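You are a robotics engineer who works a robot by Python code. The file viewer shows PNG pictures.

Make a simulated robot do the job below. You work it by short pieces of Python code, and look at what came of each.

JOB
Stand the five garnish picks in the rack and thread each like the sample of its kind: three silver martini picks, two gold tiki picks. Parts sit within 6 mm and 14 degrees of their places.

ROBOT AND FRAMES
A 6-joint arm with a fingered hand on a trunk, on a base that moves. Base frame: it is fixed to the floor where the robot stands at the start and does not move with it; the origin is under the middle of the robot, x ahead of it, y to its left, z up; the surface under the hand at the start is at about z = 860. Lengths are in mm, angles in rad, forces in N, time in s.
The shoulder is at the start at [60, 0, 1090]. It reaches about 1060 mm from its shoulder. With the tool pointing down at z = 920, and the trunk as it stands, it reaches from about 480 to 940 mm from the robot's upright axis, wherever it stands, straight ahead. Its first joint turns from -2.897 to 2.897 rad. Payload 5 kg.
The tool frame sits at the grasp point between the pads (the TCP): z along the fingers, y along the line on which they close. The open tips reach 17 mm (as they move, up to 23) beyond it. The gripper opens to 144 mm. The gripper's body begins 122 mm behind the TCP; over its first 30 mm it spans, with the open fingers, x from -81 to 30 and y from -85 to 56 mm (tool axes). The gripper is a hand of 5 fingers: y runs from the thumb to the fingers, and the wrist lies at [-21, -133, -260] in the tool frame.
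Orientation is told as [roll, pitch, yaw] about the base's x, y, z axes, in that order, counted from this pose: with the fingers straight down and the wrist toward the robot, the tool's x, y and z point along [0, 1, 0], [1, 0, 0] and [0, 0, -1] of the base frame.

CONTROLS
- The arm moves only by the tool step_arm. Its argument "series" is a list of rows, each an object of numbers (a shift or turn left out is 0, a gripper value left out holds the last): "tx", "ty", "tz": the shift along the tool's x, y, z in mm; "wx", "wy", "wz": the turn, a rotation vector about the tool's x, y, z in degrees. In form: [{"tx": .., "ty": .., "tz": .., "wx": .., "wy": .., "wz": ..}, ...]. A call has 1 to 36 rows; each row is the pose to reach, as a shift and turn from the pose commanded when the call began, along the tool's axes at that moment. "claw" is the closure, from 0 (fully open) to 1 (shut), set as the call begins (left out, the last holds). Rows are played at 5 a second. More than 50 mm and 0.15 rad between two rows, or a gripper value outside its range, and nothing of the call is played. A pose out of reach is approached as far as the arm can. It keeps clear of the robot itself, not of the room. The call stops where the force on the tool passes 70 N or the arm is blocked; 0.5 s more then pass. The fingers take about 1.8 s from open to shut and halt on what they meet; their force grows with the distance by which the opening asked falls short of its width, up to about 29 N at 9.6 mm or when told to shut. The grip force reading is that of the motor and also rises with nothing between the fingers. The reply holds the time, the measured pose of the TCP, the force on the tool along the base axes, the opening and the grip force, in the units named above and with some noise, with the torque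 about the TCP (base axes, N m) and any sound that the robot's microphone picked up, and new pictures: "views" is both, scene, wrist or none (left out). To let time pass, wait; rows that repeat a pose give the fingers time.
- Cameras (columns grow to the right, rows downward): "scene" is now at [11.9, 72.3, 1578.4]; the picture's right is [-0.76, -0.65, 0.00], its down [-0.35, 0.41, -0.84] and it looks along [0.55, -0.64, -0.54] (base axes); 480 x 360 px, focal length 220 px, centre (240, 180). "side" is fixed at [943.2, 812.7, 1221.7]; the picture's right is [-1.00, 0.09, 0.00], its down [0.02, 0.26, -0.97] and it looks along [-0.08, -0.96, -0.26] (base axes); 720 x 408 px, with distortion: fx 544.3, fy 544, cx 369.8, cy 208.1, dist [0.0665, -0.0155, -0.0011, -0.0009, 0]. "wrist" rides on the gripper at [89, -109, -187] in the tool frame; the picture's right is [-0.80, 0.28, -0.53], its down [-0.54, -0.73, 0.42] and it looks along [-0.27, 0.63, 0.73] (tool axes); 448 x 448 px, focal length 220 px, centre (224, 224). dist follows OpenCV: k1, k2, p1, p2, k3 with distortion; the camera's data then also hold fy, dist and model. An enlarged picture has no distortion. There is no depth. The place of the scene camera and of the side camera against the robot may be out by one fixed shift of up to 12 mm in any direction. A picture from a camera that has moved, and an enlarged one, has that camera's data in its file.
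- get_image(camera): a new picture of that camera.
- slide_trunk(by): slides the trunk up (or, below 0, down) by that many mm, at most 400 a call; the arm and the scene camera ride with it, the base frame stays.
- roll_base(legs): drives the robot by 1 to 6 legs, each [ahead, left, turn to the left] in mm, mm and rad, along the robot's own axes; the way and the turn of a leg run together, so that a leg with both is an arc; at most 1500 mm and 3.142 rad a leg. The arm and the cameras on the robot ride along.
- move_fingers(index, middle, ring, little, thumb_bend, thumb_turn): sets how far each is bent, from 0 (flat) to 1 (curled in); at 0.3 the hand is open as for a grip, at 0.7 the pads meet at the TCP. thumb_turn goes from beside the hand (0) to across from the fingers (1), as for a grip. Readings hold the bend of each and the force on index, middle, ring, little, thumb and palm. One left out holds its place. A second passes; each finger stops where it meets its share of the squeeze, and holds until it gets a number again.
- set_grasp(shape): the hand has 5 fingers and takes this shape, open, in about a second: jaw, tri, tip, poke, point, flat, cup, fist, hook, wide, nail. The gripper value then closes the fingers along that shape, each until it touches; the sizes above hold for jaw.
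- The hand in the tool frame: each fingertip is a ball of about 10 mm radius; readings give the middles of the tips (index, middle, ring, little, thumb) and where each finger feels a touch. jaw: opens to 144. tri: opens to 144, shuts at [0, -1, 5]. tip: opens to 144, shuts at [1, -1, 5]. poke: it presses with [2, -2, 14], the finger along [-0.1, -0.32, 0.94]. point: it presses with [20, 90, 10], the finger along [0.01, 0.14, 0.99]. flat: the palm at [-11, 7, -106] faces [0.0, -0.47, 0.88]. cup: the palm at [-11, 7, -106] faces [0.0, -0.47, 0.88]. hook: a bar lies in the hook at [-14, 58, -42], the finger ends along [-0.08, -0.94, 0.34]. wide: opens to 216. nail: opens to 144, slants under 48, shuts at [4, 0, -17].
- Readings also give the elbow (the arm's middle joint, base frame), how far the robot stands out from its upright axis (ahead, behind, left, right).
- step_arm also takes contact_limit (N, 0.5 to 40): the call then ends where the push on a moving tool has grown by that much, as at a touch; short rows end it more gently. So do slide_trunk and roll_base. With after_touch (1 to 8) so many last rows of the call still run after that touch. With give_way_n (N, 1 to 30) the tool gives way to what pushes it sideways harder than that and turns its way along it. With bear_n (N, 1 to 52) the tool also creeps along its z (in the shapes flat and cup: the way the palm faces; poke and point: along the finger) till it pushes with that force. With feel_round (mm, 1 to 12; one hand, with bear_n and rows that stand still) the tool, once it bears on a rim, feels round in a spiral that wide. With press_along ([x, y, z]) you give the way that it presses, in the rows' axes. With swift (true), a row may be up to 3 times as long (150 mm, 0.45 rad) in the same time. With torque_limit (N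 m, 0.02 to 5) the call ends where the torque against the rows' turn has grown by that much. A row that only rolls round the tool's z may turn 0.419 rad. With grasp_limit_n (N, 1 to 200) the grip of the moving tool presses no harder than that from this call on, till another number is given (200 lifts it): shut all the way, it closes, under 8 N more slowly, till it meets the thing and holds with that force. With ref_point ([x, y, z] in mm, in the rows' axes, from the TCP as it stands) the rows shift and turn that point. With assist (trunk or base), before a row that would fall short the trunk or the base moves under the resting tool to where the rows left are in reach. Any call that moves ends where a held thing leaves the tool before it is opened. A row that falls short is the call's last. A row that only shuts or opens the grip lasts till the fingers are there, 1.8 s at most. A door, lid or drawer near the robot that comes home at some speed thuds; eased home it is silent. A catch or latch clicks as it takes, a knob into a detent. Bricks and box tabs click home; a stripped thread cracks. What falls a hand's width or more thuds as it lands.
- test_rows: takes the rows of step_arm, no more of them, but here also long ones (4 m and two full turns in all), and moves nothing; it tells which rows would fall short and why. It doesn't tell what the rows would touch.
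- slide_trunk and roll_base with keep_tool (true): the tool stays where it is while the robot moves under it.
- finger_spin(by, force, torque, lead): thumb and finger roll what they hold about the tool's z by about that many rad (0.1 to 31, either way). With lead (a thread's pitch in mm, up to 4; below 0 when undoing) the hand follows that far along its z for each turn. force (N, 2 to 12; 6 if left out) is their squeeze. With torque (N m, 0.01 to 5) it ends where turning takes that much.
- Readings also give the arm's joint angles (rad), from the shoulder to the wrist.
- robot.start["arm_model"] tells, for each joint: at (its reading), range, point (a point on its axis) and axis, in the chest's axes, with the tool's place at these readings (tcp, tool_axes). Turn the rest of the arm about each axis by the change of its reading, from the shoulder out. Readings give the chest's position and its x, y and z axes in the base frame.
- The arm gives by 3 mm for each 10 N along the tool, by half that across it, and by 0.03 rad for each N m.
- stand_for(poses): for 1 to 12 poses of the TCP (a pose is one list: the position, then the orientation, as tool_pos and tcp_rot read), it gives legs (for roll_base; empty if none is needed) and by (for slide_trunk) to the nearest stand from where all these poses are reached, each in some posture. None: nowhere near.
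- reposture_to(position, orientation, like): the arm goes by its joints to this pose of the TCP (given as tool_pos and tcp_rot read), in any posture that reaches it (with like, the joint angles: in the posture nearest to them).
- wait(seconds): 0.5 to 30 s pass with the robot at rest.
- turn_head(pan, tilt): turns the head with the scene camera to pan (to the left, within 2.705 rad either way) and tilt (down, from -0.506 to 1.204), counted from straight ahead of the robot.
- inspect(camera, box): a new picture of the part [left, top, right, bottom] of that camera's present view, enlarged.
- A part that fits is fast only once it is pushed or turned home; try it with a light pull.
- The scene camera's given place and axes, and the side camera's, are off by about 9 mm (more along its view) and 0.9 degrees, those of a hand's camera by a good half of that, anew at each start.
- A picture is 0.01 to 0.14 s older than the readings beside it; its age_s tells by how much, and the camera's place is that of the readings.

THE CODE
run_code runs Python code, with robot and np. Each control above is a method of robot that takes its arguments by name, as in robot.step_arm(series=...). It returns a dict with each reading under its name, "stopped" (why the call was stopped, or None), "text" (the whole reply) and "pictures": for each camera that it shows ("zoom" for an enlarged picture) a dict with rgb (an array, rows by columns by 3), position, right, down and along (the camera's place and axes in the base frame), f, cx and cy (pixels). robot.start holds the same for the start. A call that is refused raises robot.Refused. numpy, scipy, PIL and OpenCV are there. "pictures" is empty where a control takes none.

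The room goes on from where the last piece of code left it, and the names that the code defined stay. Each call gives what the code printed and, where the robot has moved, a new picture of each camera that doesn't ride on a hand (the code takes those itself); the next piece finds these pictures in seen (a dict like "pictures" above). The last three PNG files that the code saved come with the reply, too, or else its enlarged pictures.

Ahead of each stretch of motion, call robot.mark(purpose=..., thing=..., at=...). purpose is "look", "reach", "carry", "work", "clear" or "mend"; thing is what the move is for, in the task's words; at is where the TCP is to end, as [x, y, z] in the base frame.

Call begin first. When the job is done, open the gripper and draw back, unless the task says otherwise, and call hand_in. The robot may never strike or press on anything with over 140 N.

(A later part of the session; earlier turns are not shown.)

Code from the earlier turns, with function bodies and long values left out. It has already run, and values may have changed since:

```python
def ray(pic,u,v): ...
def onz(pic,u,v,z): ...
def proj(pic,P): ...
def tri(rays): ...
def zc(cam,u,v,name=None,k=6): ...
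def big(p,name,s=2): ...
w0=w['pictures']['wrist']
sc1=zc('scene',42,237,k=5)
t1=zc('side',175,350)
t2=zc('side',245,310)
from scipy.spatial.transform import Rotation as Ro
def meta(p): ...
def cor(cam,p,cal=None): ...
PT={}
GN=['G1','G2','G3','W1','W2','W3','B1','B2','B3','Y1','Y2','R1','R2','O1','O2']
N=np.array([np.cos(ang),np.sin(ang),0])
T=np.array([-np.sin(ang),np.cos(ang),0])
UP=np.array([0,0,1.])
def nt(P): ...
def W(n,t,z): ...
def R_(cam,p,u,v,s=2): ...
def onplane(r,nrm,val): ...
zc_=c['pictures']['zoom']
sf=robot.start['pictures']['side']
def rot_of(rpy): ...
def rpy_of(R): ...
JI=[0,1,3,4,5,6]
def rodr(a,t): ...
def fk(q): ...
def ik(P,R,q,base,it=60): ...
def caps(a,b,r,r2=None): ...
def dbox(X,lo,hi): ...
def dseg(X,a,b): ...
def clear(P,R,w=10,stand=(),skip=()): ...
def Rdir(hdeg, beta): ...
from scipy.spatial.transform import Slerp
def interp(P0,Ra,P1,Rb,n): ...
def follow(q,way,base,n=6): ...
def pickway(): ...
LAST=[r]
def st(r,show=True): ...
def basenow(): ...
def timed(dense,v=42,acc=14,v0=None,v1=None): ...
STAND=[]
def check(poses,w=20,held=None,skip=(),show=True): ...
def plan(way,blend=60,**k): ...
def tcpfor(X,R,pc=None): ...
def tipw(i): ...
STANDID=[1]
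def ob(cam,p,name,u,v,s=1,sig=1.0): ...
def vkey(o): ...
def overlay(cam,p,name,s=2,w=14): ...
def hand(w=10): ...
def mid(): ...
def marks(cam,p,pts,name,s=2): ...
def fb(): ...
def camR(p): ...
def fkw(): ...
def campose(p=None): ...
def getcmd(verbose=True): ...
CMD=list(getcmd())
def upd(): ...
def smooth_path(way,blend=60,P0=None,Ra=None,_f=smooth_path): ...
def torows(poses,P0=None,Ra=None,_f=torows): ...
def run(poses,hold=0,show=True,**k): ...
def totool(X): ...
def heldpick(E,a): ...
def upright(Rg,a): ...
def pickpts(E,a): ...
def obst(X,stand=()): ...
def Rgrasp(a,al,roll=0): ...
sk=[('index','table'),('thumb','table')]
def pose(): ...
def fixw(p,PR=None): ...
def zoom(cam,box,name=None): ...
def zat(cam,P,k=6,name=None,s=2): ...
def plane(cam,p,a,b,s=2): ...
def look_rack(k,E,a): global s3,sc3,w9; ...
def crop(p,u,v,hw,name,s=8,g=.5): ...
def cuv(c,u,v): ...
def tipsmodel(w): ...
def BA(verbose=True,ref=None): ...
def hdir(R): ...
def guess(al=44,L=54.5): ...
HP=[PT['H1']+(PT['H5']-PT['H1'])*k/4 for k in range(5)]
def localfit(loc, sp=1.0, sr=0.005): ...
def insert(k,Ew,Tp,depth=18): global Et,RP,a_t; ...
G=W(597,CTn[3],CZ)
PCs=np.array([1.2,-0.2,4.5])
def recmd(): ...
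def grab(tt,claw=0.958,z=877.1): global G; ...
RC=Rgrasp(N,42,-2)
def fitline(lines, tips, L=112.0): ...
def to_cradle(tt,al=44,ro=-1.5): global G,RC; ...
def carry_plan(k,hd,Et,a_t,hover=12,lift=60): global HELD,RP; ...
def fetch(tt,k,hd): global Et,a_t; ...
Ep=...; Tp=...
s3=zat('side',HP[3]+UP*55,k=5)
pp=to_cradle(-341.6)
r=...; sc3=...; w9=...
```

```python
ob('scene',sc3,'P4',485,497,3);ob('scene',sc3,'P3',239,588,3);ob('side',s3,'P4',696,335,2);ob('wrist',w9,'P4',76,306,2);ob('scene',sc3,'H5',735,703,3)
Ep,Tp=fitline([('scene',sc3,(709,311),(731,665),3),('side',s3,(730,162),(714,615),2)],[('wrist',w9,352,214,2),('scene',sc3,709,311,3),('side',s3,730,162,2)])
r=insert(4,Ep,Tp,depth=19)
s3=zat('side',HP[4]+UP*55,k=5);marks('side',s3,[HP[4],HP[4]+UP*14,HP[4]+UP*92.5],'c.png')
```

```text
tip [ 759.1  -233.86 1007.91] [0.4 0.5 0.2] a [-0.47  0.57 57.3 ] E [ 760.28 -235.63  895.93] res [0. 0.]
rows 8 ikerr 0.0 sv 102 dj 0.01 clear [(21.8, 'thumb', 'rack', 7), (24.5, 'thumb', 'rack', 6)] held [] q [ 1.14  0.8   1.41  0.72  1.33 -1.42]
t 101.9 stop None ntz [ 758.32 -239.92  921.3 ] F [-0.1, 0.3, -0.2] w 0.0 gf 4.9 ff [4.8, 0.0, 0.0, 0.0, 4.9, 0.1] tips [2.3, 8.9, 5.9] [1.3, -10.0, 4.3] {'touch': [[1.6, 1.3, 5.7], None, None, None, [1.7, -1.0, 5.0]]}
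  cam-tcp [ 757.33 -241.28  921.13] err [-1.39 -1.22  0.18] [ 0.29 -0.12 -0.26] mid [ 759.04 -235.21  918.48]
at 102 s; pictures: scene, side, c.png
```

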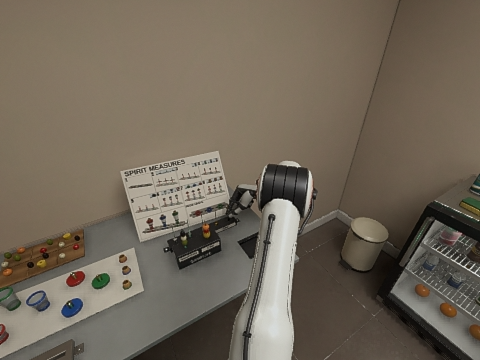

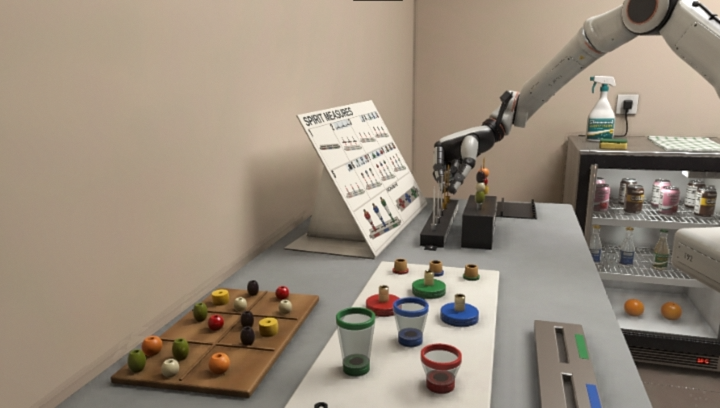

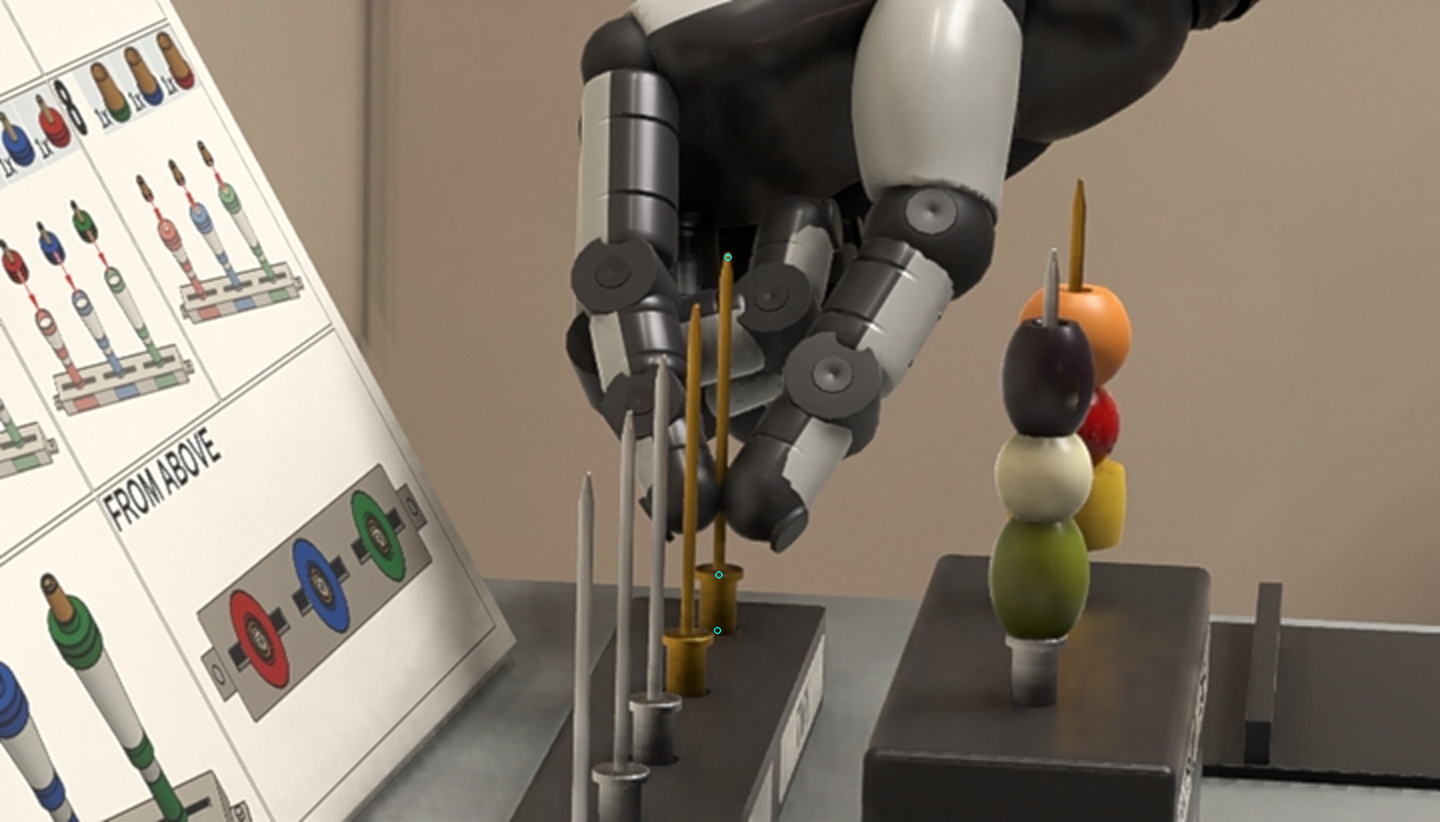

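```python
robot.mark(purpose='clear',thing='gold tiki pick',at=(CMD[0]+UP*60-T*45).tolist())
r=run([tuple(CMD)],claw=0.87)
STAND[:]=[0,1,2,3,4]
sd=BA()
for n in GN+['P1','P2','P3','P4','H1','H5']: print(n,nt(PT[n]),sd.get(n))
print('dark thing',nt(onplane(R_('wrist',w0,3,318),UP,0)),nt(onplane(R_('wrist',w0,3,318),N,500)))
sfull=robot.get_image(camera='side')['pictures']['side']
print('trunk',nt(onplane(R_('side',sfull,676,255,1),T,60)),nt(onplane(R_('side',sfull,680,232,1),T,60)),nt(onplane(R_('side',sfull,720,290,1),T,60)))
for uv in [(0,560),(745,0)]: print('wall',nt(onplane(R_('side',t1,*uv),UP,860.5)))
for uv in [(0,412),(545,0)]: print('wall',nt(onplane(R_('side',t2,*uv),UP,860.5)))
for uv in [(0,570),(1440,143)]: print('wall',nt(onplane(R_('scene',sc1,*uv,3),UP,860.5)))
trayz=PT['G1'][2]-24.2
for uv in [(790,760),(1185,345),(530,262)]: print('div',nt(onplane(R_('side',t1,*uv),UP,trayz+2)))
for uv in [(970,185),(1345,510),(92,405)]: print('div',nt(onplane(R_('side',t2,*uv),UP,trayz+2)))
```

```text
t 103.6 stop None ntz [ 758.23 -239.96  921.3 ] F [0.3, 0.4, -1.2] w 17.5 gf 0.1 ff [0.1, 0.1, 0.0, 0.0, 0.0, 0.1] tips [1.0, 19.2, 6.4] [-0.2, -20.5, 3.7] {}
  cam-tcp [ 757.24 -241.27  921.08] err [-1.47 -1.21  0.12] [ 0.28 -0.1  -0.28] mid [ 759.36 -236.27  917.54]
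side [ 4.78  0.74 15.58] [ 0.25 -0.07  0.54] sd [2.13 1.54 3.3 ]
scene [ 0.4  11.9   7.91] [-0.02 -0.17  0.77] sd [2.36 2.26 2.23]
wrist [ 8.74 -1.49 -1.67] [-0.24 -0.38 -0.13] sd [0.52 0.49 0.82]
stands [[-0.1  -0.16 -0.62]] rms 0.3489827813808844 []
good views [0.15, 0.18, 0.43, 0.13, 0.75]
G1 [1025.77  577.21  893.43] [1.57 1.79 0.91]
G2 [991.36 543.17 893.52] [1.43 1.7  0.89]
G3 [1023.88  446.2   893.49] [1.36 1.54 0.87]
W1 [981.91 577.75 886.46] [1.46 1.75 0.85]
W2 [985.57 403.9  886.54] [1.21 1.43 0.81]
W3 [917.95 397.79 886.46] [1.06 1.37 0.78]
B1 [991.49 350.6  891.7 ] [1.15 1.34 0.78]
B2 [949.73 451.71 891.66] [1.2  1.48 0.79]
B3 [927.85 494.13 891.75] [1.22 1.55 0.79]
Y1 [1026.05  387.56  885.42] [1.29 1.44 0.81]
Y2 [915.23 459.49 885.41] [1.14 1.48 0.79]
R1 [989.24 464.98 887.51] [1.3  1.53 0.81]
R2 [941.36 353.35 887.61] [1.05 1.3  0.77]
O1 [1032.67  540.02  889.56] [1.53 1.72 0.9 ]
O2 [930.78 558.92 889.45] [1.32 1.69 0.87]
P1 [759.25   4.7  976.9 ] [0.39 0.48 0.38]
P2 [758.88 -55.36 976.87] [0.53 0.84 0.41]
P3 [ 759.11 -115.09  976.85] [0.46 0.54 0.4 ]
P4 [ 759.57 -175.    976.92] [0.5  0.59 0.4 ]
H1 [759.06   4.59 884.66] [0.41 0.54 0.44]
H5 [ 759.37 -235.42  884.71] [0.5  0.57 0.44]
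dark thing [ 653.35 1021.49    0.  ] [500.   556.66 637.14]
trunk [332.58  60.   886.56] [331.52  60.   928.23] [259.96  60.   829.38]
wall [1075.28  557.59  860.5 ]
wall [1075.29  424.5   860.5 ]
wall [1075.17  407.27  860.5 ]
wall [1075.6  267.7  860.5]
wall [1072.67  637.08  860.5 ]
wall [1073.08  276.96  860.5 ]
div [963.56 585.97 871.23]
div [967.97 505.78 871.23]
div [1047.16  506.2   871.23]
div [976.03 337.24 871.23]
div [893.1  413.72 871.23]
div [1051.51  422.79  871.23]
at 104 s; pictures: scene, side
```

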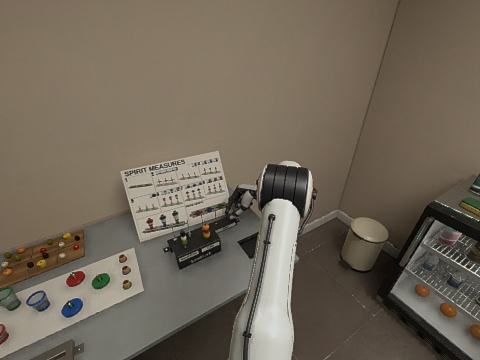

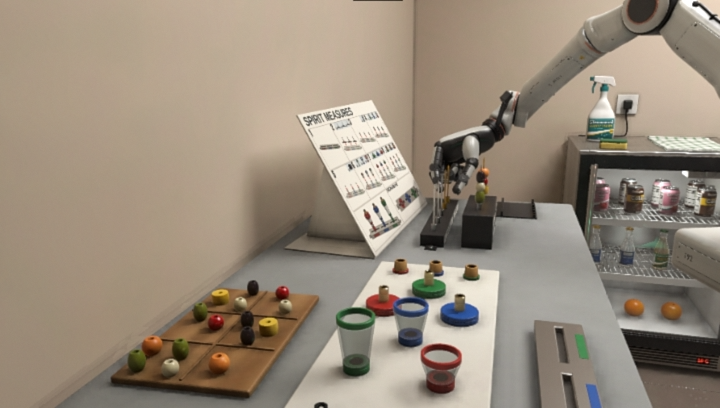

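```python
P_,e=tri([R_('side',zc_,210,62,1),R_('wrist',w0,612,226)]);ptop=nt(P_);P_,e=tri([R_('side',zc_,395,406,1),R_('wrist',w0,444,372)]);pbot=nt(P_)
pfar=nt(onplane(R_('side',zc_,523,275,1),UP,862));print(ptop,pbot,pfar)
for n,a_,b_ in [('gcup',(sf,356,317,1),(w0,240,132)),('bcup',(sf,411,306,1),(w0,247,194))]: print(n,nt(tri([R_('side',*a_),R_('wrist',*b_)])[0]))
pa=pbot.copy();pu=pfar-pa;pu[2]=0;pl=np.linalg.norm(pu)+8;pu/=np.linalg.norm(pu);pv=ptop-pa;pv-=pu*(pv@pu);ph=np.linalg.norm(pv)+3;pv/=np.linalg.norm(pv);pw=np.cross(pu,pv)
GH=dict(G=24.2,W=17.1,B=22.4,Y=16.1,R=18.2,O=20.1);GR=dict(G=10,W=9.6,B=9.4,Y=12.3,R=10.2,O=11.6)
TRAYZ=869.3;LEFT=list(GN);ON={k:[] for k in range(5)};COL=898.6
PT['P5']=HP[4]+UP*92.3
def obst(X,stand=(),ex=None):
    D=dict(table=dbox(X,(445,-375,820),(1100,1200,861)),wall=1073-X[:,0],block=dbox(X,(640,-136,860),(701,28,929)),rack=dbox(X,(735,-265,860),(784,35,885)),
      sm=np.minimum(dseg(X,(671,-14,935),(671,-14,997))-11,dseg(X,(671,-14,930),(671,-14,1022))-2),
      st=np.minimum(dseg(X,(671,-98,935),(671,-98,990))-13,dseg(X,(671,-98,930),(671,-98,1022))-2),
      poster=dbox(np.c_[(X-pa)@pu,(X-pa)@pv,(X-pa)@pw],(-3,0,-3),(pl,ph,3)),prop=dbox(X,(900,-290,860),(1045,125,900)),
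      gcup=dbox(X,(745,484,860),(805,544,934)),bcup=dbox(X,(698,408,860),(754,464,918)),corks=dbox(X,(655,182,860),(806,217,890)),lids=dbox(X,(640,245,860),(812,382,903)),
      tray=dbox(X,(885,325,860),(1060,600,TRAYZ)))
    for k in stand:
        p=nt(HP[k]);D['p%d'%k]=dseg(X,p,p+[0,0,92])-2
        if ON[k]: D['p%d'%k]=np.minimum(D['p%d'%k],dseg(X,p+[0,0,22],p+[0,0,14+max(8,sum(GH[g[0]] for g in ON[k])-8)])-12.5)
    for g in LEFT:
        if g!=EX[0]:
            p=nt(PT[g]);r_=GR[g[0]];D[g]=dseg(X,[p[0],p[1],TRAYZ+6],[p[0],p[1],max(TRAYZ+6.1,p[2]-r_*(.85 if g[0]!='Y' else .5))])-r_
    return D
EX=[None]
def hand(w=10):
    h=w/2+10;S={}
    S['index']=caps((1,h,5.5),(4,h+11,-14),9.6,10.5)+caps((4,h+11,-14),(9,h*.75+29,-49),11,12.5)+caps((9,h*.75+29,-49),(20,32,-122),13)+[np.array([1,h+7,11,5.5])]
    S['thumb']=caps((0,-h-.5,4),(2,-h-13,-24),10.6,13)+caps((2,-h-13,-24),(0,-h*.7-35,-71),13,16)+caps((0,-h*.7-35,-71),(0,-62,-140),18,23)+[np.array(x) for x in ([10,-50-h*.3,-105,21],[10,-56-h*.15,-125,22],[0,-h-7,10,6])]
    S['curl']=[]
    for x,x2,z in [(-12,-13,-50),(-38,-36,-57),(-62,-54,-66)]:
        S['curl']+=caps((x,38,-120),(x,42,z),12)+caps((x,42,z),(x2,10,z+2),12)+caps((x2,10,z+2),(x2,-8,z-16),11)
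    S['palm']=[]
    for x in (15,-10,-35,-62): S['palm']+=caps((x,28,-125),(-21+(x+21)*.5,-70,-175),19,27)
    S['wrist']=caps((-21,-85,-195),(-21,-140,-270),42,50)
    S['cam']=caps((89,-109,-187),(92,-119,-200),19)+caps((89,-115,-198),(10,-95,-205),13)
    return {k:np.array(v) for k,v in S.items()}
PG=np.array([0.7,-0.3,5.0])
for be in (0,10,20,30):
  for zz in (950,935,920):
    row=[]
    for k in range(5):
        best=[]
        for hd in range(-20,181,10):
            R=Rdir(hd,be);c_=clear(W(759.2,nt(HP[k])[1],zz)-R@PG,R,32,[j for j in range(5) if j!=k])[0];best.append((c_[0],hd))
        row.append(' '.join('%d:%d'%(h,c) for c,h in best if c>11))
    print(be,zz,' | '.join(row))
```

```text
[ 999.97  114.96 1124.49] [854.06 122.95 859.9 ] [ 817.42 -295.79  862.  ]
gcup [776.31 513.89 932.25]
bcup [727.03 435.48 916.64]
0 950 20:16 30:20 40:21 50:22 60:23 70:25 80:24 90:19 100:17 110:18 120:22 130:28 140:25 150:19 160:12 | 20:11 30:16 40:21 50:22 60:23 70:24 80:24 90:24 100:24 110:25 120:25 130:27 140:20 150:13 | 20:11 30:16 40:21 50:22 60:23 70:18 80:17 90:19 100:24 110:26 120:28 130:27 140:20 150:13 | 20:11 30:16 40:21 50:22 60:23 70:24 80:26 90:27 100:31 110:35 120:35 130:27 140:20 150:13 | -20:12 20:11 30:16 40:23 50:29 60:36 70:43 80:49 90:53 100:48 110:42 120:35 130:27 140:20 150:13
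0 935 70:12 80:13 90:12 110:12 120:16 130:23 140:23 150:15 | 70:12 80:13 90:15 100:20 110:19 120:19 130:22 140:17 | 70:12 80:11 90:13 100:19 110:21 120:24 130:25 140:17 | 70:12 80:13 90:15 100:20 110:26 120:31 130:25 140:17 | 30:14 40:22 50:29 60:36 70:39 80:39 90:39 100:39 110:39 120:33 130:25 140:17
0 920 120:11 130:17 140:21 150:13 | 110:14 120:14 130:18 140:14 | 110:15 120:17 130:20 140:14 | 110:17 120:21 130:22 140:14 | 30:13 40:21 50:23 60:23 70:24 80:24 90:24 100:24 110:24 120:23 130:22 140:14
10 950 30:13 40:15 50:14 60:13 70:14 80:14 90:15 100:18 110:22 120:27 130:26 140:19 150:13 | 20:11 30:14 40:15 50:14 60:13 70:14 80:14 90:17 100:21 110:24 120:27 130:26 140:19 150:13 | 20:12 30:14 40:15 50:14 60:13 70:14 80:14 90:17 100:21 110:25 120:27 130:26 140:19 150:13 | 20:12 30:14 40:15 50:14 60:13 70:14 80:14 90:17 100:21 110:27 120:33 130:26 140:19 150:13 | 20:15 30:21 40:28 50:34 60:40 70:44 80:49 90:53 100:49 110:44 120:39 130:32 140:25 150:19 160:13
10 935 100:11 110:17 120:23 130:22 140:15 | 100:12 110:17 120:22 130:22 140:15 | 100:12 110:17 120:23 130:22 140:15 | 100:12 110:17 120:23 130:22 140:15 | 20:14 30:21 40:28 50:34 60:38 70:39 80:39 90:39 100:39 110:39 120:37 130:32 140:25 150:17
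10 920 120:13 130:19 | 120:13 130:19 | 120:13 130:19 140:11 | 120:13 130:19 140:11 | 20:14 30:21 40:23 50:23 60:24 70:24 80:24 90:24 100:24 110:24 120:23 130:23 140:23 150:16
20 950 100:13 110:20 120:26 130:19 140:12 | 100:13 110:20 120:26 130:19 140:12 | 100:13 110:20 120:26 130:19 140:12 | 100:13 110:20 120:26 130:19 140:12 | 10:13 20:19 30:25 40:31 50:36 60:40 70:45 80:49 90:53 100:49 110:41 120:33 130:28 140:24 150:23 160:17 170:11
20 935 120:17 130:13 | 120:17 130:13 | 120:17 130:13 | 120:17 130:13 | 10:13 20:19 30:25 40:31 50:36 60:39 70:39 80:39 90:39 100:39 110:34 120:26 130:20 140:17 150:16 160:16
20 920 120:11 | 120:11 | 120:11 | 120:11 | 10:13 20:19 30:24 40:24 50:24 60:24 70:24 80:25 90:25 100:24 110:24 120:19 130:13 160:11
30 950 110:15 120:19 130:11 | 110:15 120:19 130:11 | 110:15 120:19 130:11 | 110:14 120:19 130:11 | 10:16 20:22 30:26 40:31 50:36 60:40 70:45 80:49 90:53 100:43 110:31 120:23 130:16 140:12 150:11
30 935 120:13 | 120:13 | 120:13 | 120:13 | 10:16 20:22 30:26 40:31 50:36 60:39 70:39 80:39 90:40 100:36 110:24 120:15
30 920  |  |  |  | 10:16 20:22 30:24 40:24 50:24 60:24 70:24 80:25 90:25 100:24 110:17
at 104 s; pictures: none, as the robot has not moved
```

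```python
JOBS=[('G3',0),('W2',0),('B1',0),('G2',1),('W3',1),('B2',1),('G1',2),('W1',2),('B3',2),('Y2',3),('R2',3),('O2',3),('Y1',4),('R1',4),('O1',4)]
ZP=13.6
def gw(g): return 2*GR[g[0]]+10
def gpoint(g): return PT[g]*[1,1,0]+UP*(TRAYZ+ZP)
skt=[('index','tray'),('thumb','tray'),('index','table'),('thumb','table')]
PLAN={}
left0=list(LEFT)
for g,k in JOBS:
    be=18 if g in('O1','Y1') else 10;EX[0]=g;opts=[]
    for hd in range(0,81,5):
        R=Rdir(hd,be);c_=clear(gpoint(g)-R@PG,R,gw(g),(),skt)[0];opts.append((min(c_[0],14)-abs(hd-40)*.06,hd,c_))
    hd,c_=max(opts)[1:];LEFT.remove(g)
    seat=COL+sum(GH[x[0]] for x in ON[k])+ZP;best=None
    for zz in np.arange(seat+1,970,2):
        o2=[]
        for h2 in range(25,66,5):
            R=Rdir(h2,be);c2=clear(HP[k]*[1,1,0]+UP*zz-R@PG,R,gw(g),[j for j in range(5) if j!=k])[0];o2.append((min(c2[0],14)-abs(h2-40)*.02,h2,c2))
        if max(o2)[2][0]>=11: best=max(o2);break
    ON[k].append(g);PLAN[g]=dict(k=k,be=be,hd=hd,h2=best[1],zz=float(zz));print(g,k,be,'tray',hd,c_,'rack',best[1:],zz,'drop',round(zz-seat))
LEFT[:]=left0
for k in ON: ON[k]=[]
EX[0]=None
q=np.array(LAST[0]['joint angles'])
for bt in (330,380,420,460):
  for bz in (1090,1160):
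    base=np.r_[W(113,bt,bz),0.];way=[(W(760,200,1060),Rdir(40,10))]
    for g in ('G1','O1','Y1','R2','W1'):
        p=PLAN[g];Ra=Rdir(p['hd'],p['be']);Rb=Rdir(p['h2'],p['be'])
        way+=[(gpoint(g)+UP*100,Ra),(gpoint(g),Ra),(W(820,170,1030),Rb),(HP[p['k']]+UP*125,Rb),(HP[p['k']]*[1,1,0]+UP*p['zz'],Rb)]
    o=follow(q,way,base,n=5);print(bt,bz,round(max(x[1] for x in o[1:]),1),[int(x[2]) for x in o[1:]])
```

```text
G3 0 10 tray 15 (6.5, 'cam', 'wall') rack (40, (11.4, 'curl', 'p1')) 945.2 drop 33
W2 0 10 tray 25 (8.4, 'index', 'B1') rack (40, (11.6, 'curl', 'p1')) 945.4000000000001 drop 9
B1 0 10 tray 40 (16.2, 'thumb', 'R2') rack (40, (20.0, 'curl', 'p1')) 954.5 drop 1
G2 1 10 tray 50 (2.2, 'thumb', 'W1') rack (40, (11.4, 'curl', 'p2')) 945.2 drop 33
W3 1 10 tray 65 (14.1, 'index', 'R2') rack (40, (11.6, 'curl', 'p2')) 945.4000000000001 drop 9
B2 1 10 tray 0 (5.4, 'thumb', 'B3') rack (40, (18.8, 'curl', 'st')) 954.5 drop 1
G1 2 10 tray 45 (1.1, 'index', 'wall') rack (40, (11.4, 'curl', 'p3')) 945.2 drop 33
W1 2 10 tray 40 (14.5, 'index', 'O1') rack (40, (11.6, 'curl', 'p3')) 945.4000000000001 drop 9
B3 2 10 tray 50 (15.3, 'index', 'Y2') rack (40, (20.0, 'curl', 'p3')) 954.5 drop 1
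Y2 3 10 tray 40 (41.9, 'index', 'R1') rack (40, (11.4, 'curl', 'p4')) 945.2 drop 33
R2 3 10 tray 40 (51.4, 'curl', 'tray') rack (40, (11.5, 'curl', 'p4')) 945.3000000000001 drop 17
O2 3 10 tray 40 (51.4, 'curl', 'tray') rack (40, (13.5, 'curl', 'p4')) 947.5 drop 1
Y1 4 18 tray 30 (16.7, 'index', 'wall') rack (40, (17.1, 'index', 'rack')) 913.2 drop 1
R1 4 10 tray 40 (40.7, 'index', 'wall') rack (40, (18.5, 'thumb', 'p3')) 929.3000000000001 drop 1
O1 4 18 tray 25 (14.5, 'index', 'wall') rack (40, (20.9, 'thumb', 'p3')) 947.5 drop 1
330 1090 821.3 [17, 2, 8, 7, 7, 8, 3, 8, 7, 5, 7, 8, 8, 7, 13, 7, 8, 8, 7, 7, 7, 9, 8, 7, 7]
330 1160 819.0 [6, 0, 8, 7, 7, 7, 17, 8, 7, 7, 7, 8, 8, 7, 7, 7, 8, 8, 7, 7, 7, 9, 8, 7, 7]
380 1090 0.0 [21, 28, 72, 71, 70, 28, 34, 57, 41, 43, 61, 66, 56, 41, 45, 57, 70, 69, 72, 73, 57, 59, 73, 71, 70]
380 1160 0.0 [38, 40, 56, 52, 52, 39, 43, 37, 39, 53, 43, 63, 37, 39, 53, 39, 60, 54, 53, 66, 43, 64, 56, 52, 52]
420 1090 817.7 [38, 42, 72, 73, 77, 42, 46, 57, 13, 13, 65, 66, 56, 13, 2, 7, 8, 8, 7, 7, 7, 9, 8, 7, 6]
420 1160 804.8 [49, 50, 55, 54, 62, 44, 52, 39, 18, 0, 48, 61, 37, 18, 0, 7, 8, 8, 7, 11, 7, 9, 8, 7, 7]
460 1090 842.6 [47, 50, 72, 64, 66, 50, 53, 57, 18, 13, 7, 8, 8, 7, 13, 7, 8, 8, 0, 8, 7, 9, 8, 7, 7]
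460 1160 749.0 [56, 57, 55, 58, 68, 46, 58, 38, 14, 14, 7, 8, 7, 7, 13, 48, 53, 50, 37, 39, 48, 70, 54, 58, 69]
at 104 s; pictures: none, as the robot has not moved
```

```python
import random
def gw(g): return 2*GR[g[0]]+9
BES=(10,15,20);HDS=list(range(-10,91,5));TAB={}
for g in GN:
    EX[0]=g
    for be in BES:
        for hd in HDS:
            R=Rdir(hd,be);d={}
            for c_,k_,o in clear(gpoint(g)-R@PG,R,gw(g),(),skt): d[o]=min(d.get(o,99),c_)
            TAB[g,be,hd]=(min(v-(4 if o=='wall' else 0) for o,v in d.items() if o not in GN),{o:v for o,v in d.items() if o in GN})
EX[0]=None
def bestopt(g,left):
    out=[]
    for be in BES:
        for hd in HDS:
            s_,d=TAB[g,be,hd];c_=min([s_]+[v for o,v in d.items() if o in left]);out.append((min(c_,10)-abs(hd-40)*.05-(be-10)*.25,c_,be,hd))
    return max(out)
from functools import lru_cache
bo=lru_cache(None)(lambda g,left:bestopt(g,left))
PRE=dict(W='G',B='W',R='Y',O='R')
@lru_cache(None)
def solve(left):
    if not left: return (0,())
    done=[g[0] for g in GN if g not in left];best=None
    for g in left:
        if g[0] in PRE and done.count(PRE[g[0]])<=done.count(g[0]): continue
        o=bo(g,tuple(x for x in left if x!=g and np.linalg.norm(PT[x]-PT[g])<75));rest=solve(tuple(x for x in left if x!=g));sc_=(10-o[0])**2+rest[0]
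        if best is None or sc_<best[0]-1e-9: best=(sc_,((g,)+o,)+rest[1])
    return best
sol=solve(tuple(GN));print(sol[0])
for x in sol[1]: print(x)
```

```text
119.77750000000002
('G1', -0.3, -0.3, 10, 40)
('W1', 8.5, 10.3, 10, 70)
('B1', 10.0, 16.3, 10, 40)
('Y1', 9.0, 10.7, 10, 20)
('R1', 8.5, 10.9, 10, 10)
('G3', 9.25, 13.100000000000001, 10, 25)
('W2', 10.0, 11.6, 10, 40)
('B3', 9.0, 10.0, 10, 60)
('Y2', 9.0, 11.4, 10, 20)
('R2', 9.25, 10.8, 10, 55)
('O1', 7.75, 12.2, 15, 20)
('G2', 10.0, 20.0, 10, 40)
('W3', 10.0, 40.0, 10, 40)
('B2', 10.0, 51.4, 10, 40)
('O2', 10.0, 51.4, 10, 40)
at 104 s; pictures: none, as the robot has not moved
```

```python
for g in ('G1','G2','G3','Y1','Y2'):
    for be in (10,20):
        row=[]
        for hd in HDS[::2]:
            s_,d=TAB[g,be,hd];o=min([(s_,'fix')]+[(v,o) for o,v in d.items()]);row.append('%d:%.0f%s'%(hd,o[0],o[1]))
        print(g,be,' '.join(row))
```

```text
G1 10 -10:-50fix 0:-30fix 10:-11O1 20:-8O1 30:-4O1 40:-0O1 50:-6fix 60:-10fix 70:-14fix 80:-16fix 90:-17fix
G1 20 -10:-12fix 0:-10O1 10:-11O1 20:-8O1 30:-5O1 40:-1O1 50:1fix 60:-6fix 70:-11fix 80:-15fix 90:-17fix
G2 10 -10:-16fix 0:-6W1 10:-10W1 20:-10W1 30:-6W1 40:-2W1 50:2W1 60:0O1 70:-4O1 80:-7O1 90:-7O1
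G2 20 -10:-3W1 0:-6W1 10:-9W1 20:-11W1 30:-7W1 40:-2W1 50:2W1 60:-1O1 70:-5O1 80:-8O1 90:-6O1
G3 10 -10:-48fix 0:-28fix 10:-8fix 20:5R1 30:1R1 40:-2R1 50:-5R1 60:-9fix 70:-12fix 80:-15fix 90:-16fix
G3 20 -10:-10fix 0:9Y1 10:9Y1 20:5R1 30:0R1 40:-3R1 50:-5R1 60:-8R1 70:-9fix 80:-13fix 90:-16fix
Y1 10 -10:-50fix 0:-30fix 10:-10fix 20:11fix 30:6fix 40:-1fix 50:-7fix 60:-12fix 70:-16fix 80:-18fix 90:-19fix
Y1 20 -10:-12fix 0:6G3 10:9G3 20:11W2 30:6W2 40:2W2 50:-1W2 60:-8fix 70:-13fix 80:-17fix 90:-19fix
Y2 10 -10:-9B3 0:-4B3 10:-0B3 20:5B3 30:7B2 40:2B2 50:-3B2 60:-7B2 70:-12B2 80:-12B2 90:-9B2
Y2 20 -10:-9B3 0:-4B3 10:0B3 20:5B3 30:7B2 40:2B2 50:-3B2 60:-7B2 70:-12B2 80:-12B2 90:-10B2
at 104 s; pictures: none, as the robot has not moved
```

```python
def gw(g): return 2*GR[g[0]]+7.5
BES=(10,18);HDS=list(range(-10,121,4));TAB={}
for g in GN:
    EX[0]=g
    for be in BES:
        for hd in HDS:
            R=Rdir(hd,be);d={}
            for c_,k_,o in clear(gpoint(g)-R@PG,R,gw(g),(),skt): d[o]=min(d.get(o,99),c_)
            TAB[g,be,hd]=(min(v-(3 if o=='wall' else 0) for o,v in d.items() if o not in GN),{o:v for o,v in d.items() if o in GN})
EX[0]=None
def bestopt(g,left):
    out=[]
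    for be in BES:
        for hd in HDS:
            s_,d=TAB[g,be,hd];c_=min([s_]+[v for o,v in d.items() if o in left]);out.append((min(c_,9)+1-abs(hd-40)*.04-(be-10)*.2,c_,be,hd))
    return max(out)
bo=lru_cache(None)(lambda g,left:bestopt(g,left));solve.cache_clear()
for g in ('G1','G2','W1','O1'): print(g,bestopt(g,tuple(GN)))
sol=solve(tuple(GN));print(sol[0])
for x in sol[1]: print(x)
```

```text
G1 (1.52, 0.6000000000000001, 10, 42)
G2 (3.5399999999999996, 3.1, 10, 54)
W1 (5.28, 5.0, 10, 58)
O1 (-1.1800000000000002, -0.5, 18, 38)
80.66600000000001
('G1', 1.52, 0.6000000000000001, 10, 42)
('Y1', 9.44, 9.3, 10, 26)
('W2', 9.92, 12.5, 10, 42)
('B1', 9.92, 17.3, 10, 38)
('R1', 8.96, 9.2, 10, 14)
('G3', 9.6, 10.6, 10, 30)
('O1', 7.84, 11.1, 18, 26)
('G2', 8.86, 8.9, 10, 66)
('W1', 9.92, 29.5, 10, 38)
('B3', 9.28, 9.5, 10, 58)
('Y2', 9.28, 10.4, 10, 22)
('R2', 9.6, 9.0, 10, 50)
('W3', 9.92, 40.7, 10, 42)
('B2', 9.92, 51.4, 10, 42)
('O2', 9.92, 51.4, 10, 42)
at 104 s; pictures: none, as the robot has not moved
```

```python
JOBS=[('Y1',4,10,26),('R1',4,10,14),('G3',0,10,30),('W2',0,10,40),('B1',0,10,40),('G1',1,18,52),('O1',4,18,26),('W3',1,10,52),('B3',1,10,58),('G2',2,10,66),('W1',2,10,45),('Y2',3,10,22),('B2',2,10,40),('R2',3,10,40),('O2',3,10,40)]
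PLAN={}
for g,k,be,hd in JOBS:
    EX[0]=g;R=Rdir(hd,be);c_=clear(gpoint(g)-R@PG,R,gw(g),(),skt)[:2];LEFT.remove(g)
    seat=COL+sum(GH[x[0]] for x in ON[k])+ZP;best=None
    for zz in np.arange(seat+1,970,2):
        o2=[]
        for h2 in range(25,56,5):
            R=Rdir(h2,be);c2=clear(HP[k]*[1,1,0]+UP*zz-R@PG,R,gw(g),[j for j in range(5) if j!=k])[0];o2.append((min(c2[0],14)-abs(h2-(40 if k<3 else 30))*.05,h2,c2))
        if max(o2)[2][0]>=9: best=max(o2);break
    ON[k].append(g);PLAN[g]=dict(k=k,be=be,hd=hd,h2=best[1],zz=float(zz));print(g,k,be,'tray',hd,c_,'rack',best[1:],round(zz),'drop',round(zz-seat))
LEFT[:]=left0
for k in ON: ON[k]=[]
EX[0]=None
for bn,bt in ((113,380),(150,350),(150,380),(150,400),(170,370)):
  for bz in (1090,):
    base=np.r_[W(bn,bt,bz),0.];way=[(W(760,200,1060),Rdir(40,10))]
    for g in ('G1','O1','Y1','O2','W1'):
        p=PLAN[g];Ra=Rdir(p['hd'],p['be']);Rb=Rdir(p['h2'],p['be'])
        way+=[(gpoint(g)+UP*80,Ra),(gpoint(g),Ra),(W(810,170,1020),Rb),(HP[p['k']]+UP*125,Rb),(HP[p['k']]*[1,1,0]+UP*p['zz'],Rb)]
    o=follow(q,way,base,n=5);print(bn,bt,bz,round(max(x[1] for x in o[1:]),1),[int(x[2]) for x in o[1:]],o[2][0][JI],o[3][0][JI],o[9][0][JI])
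```

```text
Y1 4 10 tray 26 [(9.3, 'thumb', 'W2'), (13.6, 'index', 'wall')] rack (30, (16.8, 'index', 'rack')) 913 drop 1
R1 4 10 tray 14 [(9.2, 'index', 'G3'), (17.0, 'index', 'W2')] rack (30, (22.0, 'thumb', 'p3')) 929 drop 1
G3 0 10 tray 30 [(13.6, 'index', 'wall'), (23.3, 'palm', 'wall')] rack (40, (9.6, 'curl', 'p1')) 943 drop 31
W2 0 10 tray 40 [(12.3, 'thumb', 'B2'), (15.3, 'index', 'B1')] rack (40, (9.8, 'curl', 'p1')) 943 drop 7
B1 0 10 tray 40 [(16.4, 'thumb', 'R2'), (39.4, 'index', 'wall')] rack (40, (20.0, 'curl', 'p1')) 954 drop 1
G1 1 18 tray 52 [(2.5, 'index', 'wall'), (4.7, 'index', 'O1')] rack (45, (9.8, 'curl', 'p2')) 949 drop 37
O1 4 18 tray 26 [(13.2, 'thumb', 'G2'), (14.1, 'index', 'wall')] rack (30, (25.2, 'thumb', 'p3')) 948 drop 1
W3 1 10 tray 52 [(9.5, 'index', 'R2'), (27.9, 'thumb', 'Y2')] rack (40, (9.8, 'curl', 'p2')) 943 drop 7
B3 1 10 tray 58 [(9.5, 'index', 'B2'), (18.0, 'index', 'Y2')] rack (40, (18.8, 'curl', 'st')) 954 drop 1
G2 2 10 tray 66 [(8.9, 'thumb', 'W1'), (13.9, 'thumb', 'O2')] rack (40, (9.6, 'curl', 'p3')) 943 drop 31
W1 2 10 tray 45 [(26.5, 'thumb', 'O2'), (41.6, 'curl', 'O2')] rack (40, (9.8, 'curl', 'p3')) 943 drop 7
Y2 3 10 tray 22 [(10.4, 'index', 'B2'), (35.2, 'thumb', 'B2')] rack (40, (9.6, 'curl', 'p4')) 943 drop 31
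B2 2 10 tray 40 [(45.6, 'curl', 'R2'), (51.4, 'curl', 'tray')] rack (40, (20.0, 'curl', 'p3')) 954 drop 1
R2 3 10 tray 40 [(51.4, 'curl', 'tray'), (59.7, 'curl', 'table')] rack (40, (9.7, 'curl', 'p4')) 943 drop 15
O2 3 10 tray 40 [(51.4, 'curl', 'tray'), (59.7, 'curl', 'table')] rack (40, (13.5, 'curl', 'p4')) 948 drop 1
113 380 1090 0.0 [62, 62, 48, 54, 60, 36, 39, 59, 56, 58, 38, 41, 72, 50, 53, 55, 81, 69, 68, 73, 58, 65, 69, 68, 69] [ 0.09  1.    0.97 -0.79  0.72  1.23] [ 0.75  0.29  1.77 -0.08  0.43  0.35] [ 1.26  0.93  0.79  0.02  0.87 -0.12]
150 350 1090 0.0 [71, 65, 43, 47, 52, 33, 60, 56, 51, 69, 55, 64, 78, 68, 72, 49, 85, 65, 62, 70, 50, 75, 65, 61, 57] [ 0.03  0.91  1.14 -0.88  0.69  1.4 ] [ 0.73  0.17  1.93 -0.12  0.39  0.43] [ 1.28  0.74  1.11  0.12  0.73 -0.16]
150 380 1090 0.0 [70, 63, 42, 50, 58, 37, 65, 54, 51, 69, 57, 66, 75, 66, 68, 48, 84, 64, 62, 75, 51, 77, 64, 62, 63] [ 0.07  0.88  1.19 -0.86  0.64  1.38] [ 0.78  0.2   1.89 -0.02  0.4   0.28] [ 1.3   0.83  0.96  0.1   0.8  -0.19]
150 400 1090 0.0 [69, 62, 42, 52, 62, 39, 68, 53, 52, 61, 59, 67, 74, 55, 59, 49, 83, 63, 63, 76, 52, 77, 64, 63, 67] [ 0.1   0.86  1.22 -0.85  0.61  1.37] [0.82 0.22 1.86 0.05 0.42 0.19] [ 1.32  0.9   0.84  0.08  0.87 -0.21]
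170 370 1090 0.0 [69, 63, 39, 47, 56, 33, 72, 52, 48, 70, 53, 74, 74, 65, 73, 45, 86, 62, 59, 71, 47, 80, 62, 59, 58] [ 0.05  0.83  1.28 -0.91  0.62  1.46] [ 0.78  0.14  1.96 -0.01  0.39  0.28] [ 1.32  0.75  1.09  0.15  0.75 -0.22]
at 104 s; pictures: none, as the robot has not moved
```

```python
RT=Rdir(35,10);p1=CMD[0]-hdir(CMD[1])*35+UP*60
pp=plan([(p1,CMD[1],25),(W(745,-262,1050),Slerp([0,1],Ro.from_matrix([CMD[1],RT]))(.4).as_matrix(),40),(W(745,-170,1075),RT)],v=40,acc=12)
check(pp,w=25);print([clear(P,R,25,STAND)[0] for P,R in pp])
print(min(clear(W(745,-170,1075)+W(40,364,0)*s_,RT,34,STAND)[0] for s_ in np.linspace(0,1,20)))
robot.mark(purpose='clear',thing='gold tiki pick',at=pp[-1][0].tolist())
r=run(pp)
s3=zat('side',HP[2]+UP*55,k=5);marks('side',s3,[h+UP*x for h in HP for x in (14,92.3)],'c.png')
```

```text
rows 13 ikerr 0.0 sv 69 dj 0.43 clear [(11.0, 'index', 'p4', 0), (14.1, 'index', 'p4', 1)] held [] q [ 0.62  0.09  1.85 -0.66  0.75  0.85]
[(11.0, 'index', 'p4'), (14.1, 'index', 'p4'), (23.8, 'index', 'p4'), (31.7, 'index', 'p4'), (41.3, 'index', 'p4'), (54.3, 'index', 'p4'), (61.6, 'index', 'p4'), (63.8, 'index', 'p4'), (68.0, 'index', 'p4'), (75.4, 'index', 'p4'), (80.7, 'index', 'p3'), (79.8, 'thumb', 'st'), (78.5, 'thumb', 'st')]
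(66.2, 'thumb', 'st')
t 106.8 stop None ntz [ 745.06 -169.28 1075.8 ] F [0.5, 0.0, -0.9] w 17.6 gf 0.1 ff [0.0, 0.0, 0.0, 0.0, 0.0, 0.0] tips [1.0, 19.2, 6.4] [-0.2, -20.5, 3.7] {}
  cam-tcp [ 745.5  -169.27 1075.29] err [0.5  0.73 0.29] [ 0.09 -0.15 -0.15] mid [ 746.27 -169.53 1070.03]
at 107 s; pictures: scene, side, c.png
```

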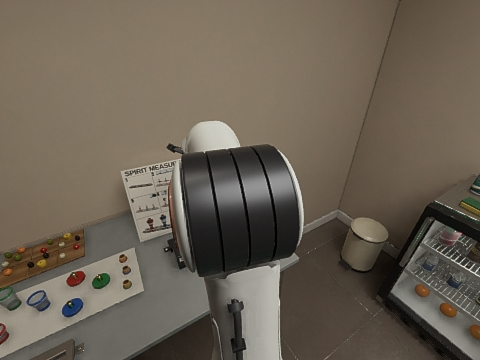

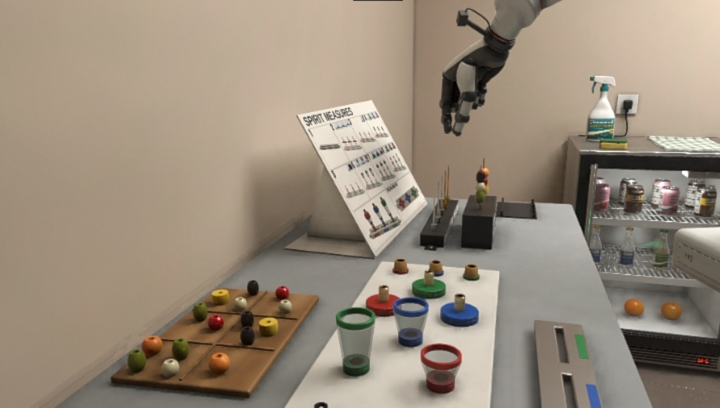

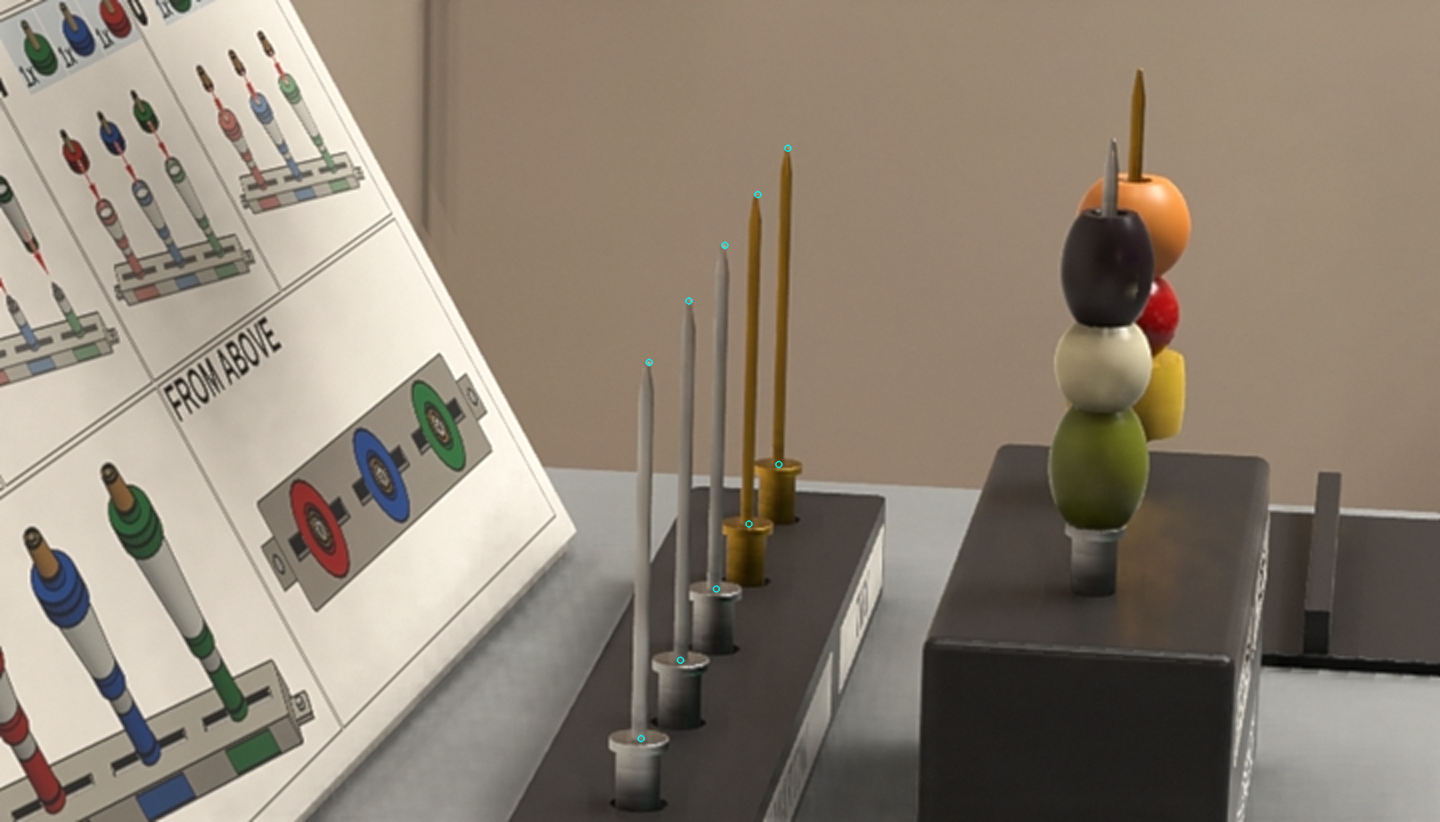

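```python
for n,uv in dict(P1=(649,362),P2=(689,301),P3=(723,246),P4=(756,195),P5=(787,149)).items(): ob('side',s3,n,*uv,2)
b=basenow();d=W(150,375,0)-b[:3]*[1,1,0];h=LAST[0]['robot x, y, heading'][2];d=rodr(UP,-b[3])@d;print(d,b,h)
robot.mark(purpose='reach',thing='pineapple chunk for a tiki pick',at=gpoint('Y1').tolist())
r=st(robot.roll_base(legs=[[float(d[0]),float(d[1]),0.0]]));print(r['text'])
STANDID[0]=2;upd();CMD[:]=getcmd()
print(nt(basenow()[:3]))
wf=fixw(robot.get_image(camera='wrist')['pictures']['wrist'])
marks('wrist',wf,[PT[k] for k in ['P1','P2','P3','P4','P5','mtip','ttip','bolt','k1','k2','k3']+GN],'a.png',3)
sc5=zat('scene',W(975,465,880),k=4);marks('scene',sc5,[PT[k] for k in GN],'b.png',3)
```

```text
[161.5  330.05   0.  ] [ 105.6  -27.1 1089.2    0. ] 0.003
t 109.2 stop None ntz [ 784.88  194.67 1076.  ] F [0.0, -0.2, -0.1] w 17.6 gf 0.1 ff [0.0, 0.0, 0.1, 0.0, 0.1, 0.0] tips [1.0, 19.2, 6.4] [-0.2, -20.5, 3.7] {}
t: 109.2
tool_pos: [804.7, -79.9, 1076.0]
tcp_rot: [0.177, 0.003, -1.303]
wrist_force: [0.0, -0.2, -0.1]
ft_torque: [0.02, 0.01, 0.01]
grip_width: 17.6
grip_force: 0.1
shape: tip
bend: [0.64, 0.93, 0.95, 0.96, 0.65, 1.0]
finger forces: [0.0, 0.0, 0.1, 0.0, 0.1, 0.0]
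fingertips: [[1.0, 19.2, 6.4], [-11.9, -4.9, -67.0], [-35.0, -10.2, -78.3], [-52.5, -11.4, -88.3], [-0.2, -20.5, 3.7]]
joint angles: [0.623, 0.086, 0.0, 1.85, -0.658, 0.75, 0.838]
elbow: [383.6, 261.5, 1437.7]
trunk travel left (down, up): [-499.0, 91.0]
robot x, y, heading: [267.7, 303.5, -0.004]
stands out: [570.0, 319.0, 319.0, 455.0]
chest position: [266.0, 302.8, 1089.8]
chest axes: [[1.0, 0.0, -0.0005], [0.0, 1.0, 0.0007], [0.0005, -0.0007, 1.0]]
head pan, tilt: [-0.862, 0.567]
cmd [ 785.75  195.22 1075.59] minus cam [-0.25  0.69 -1.31] [-0.04  0.04  0.03] res 0.9646999367121225 35
[ 149.01  374.49 1089.8 ]
at 109 s; pictures: scene, side, a.png, b.png
```

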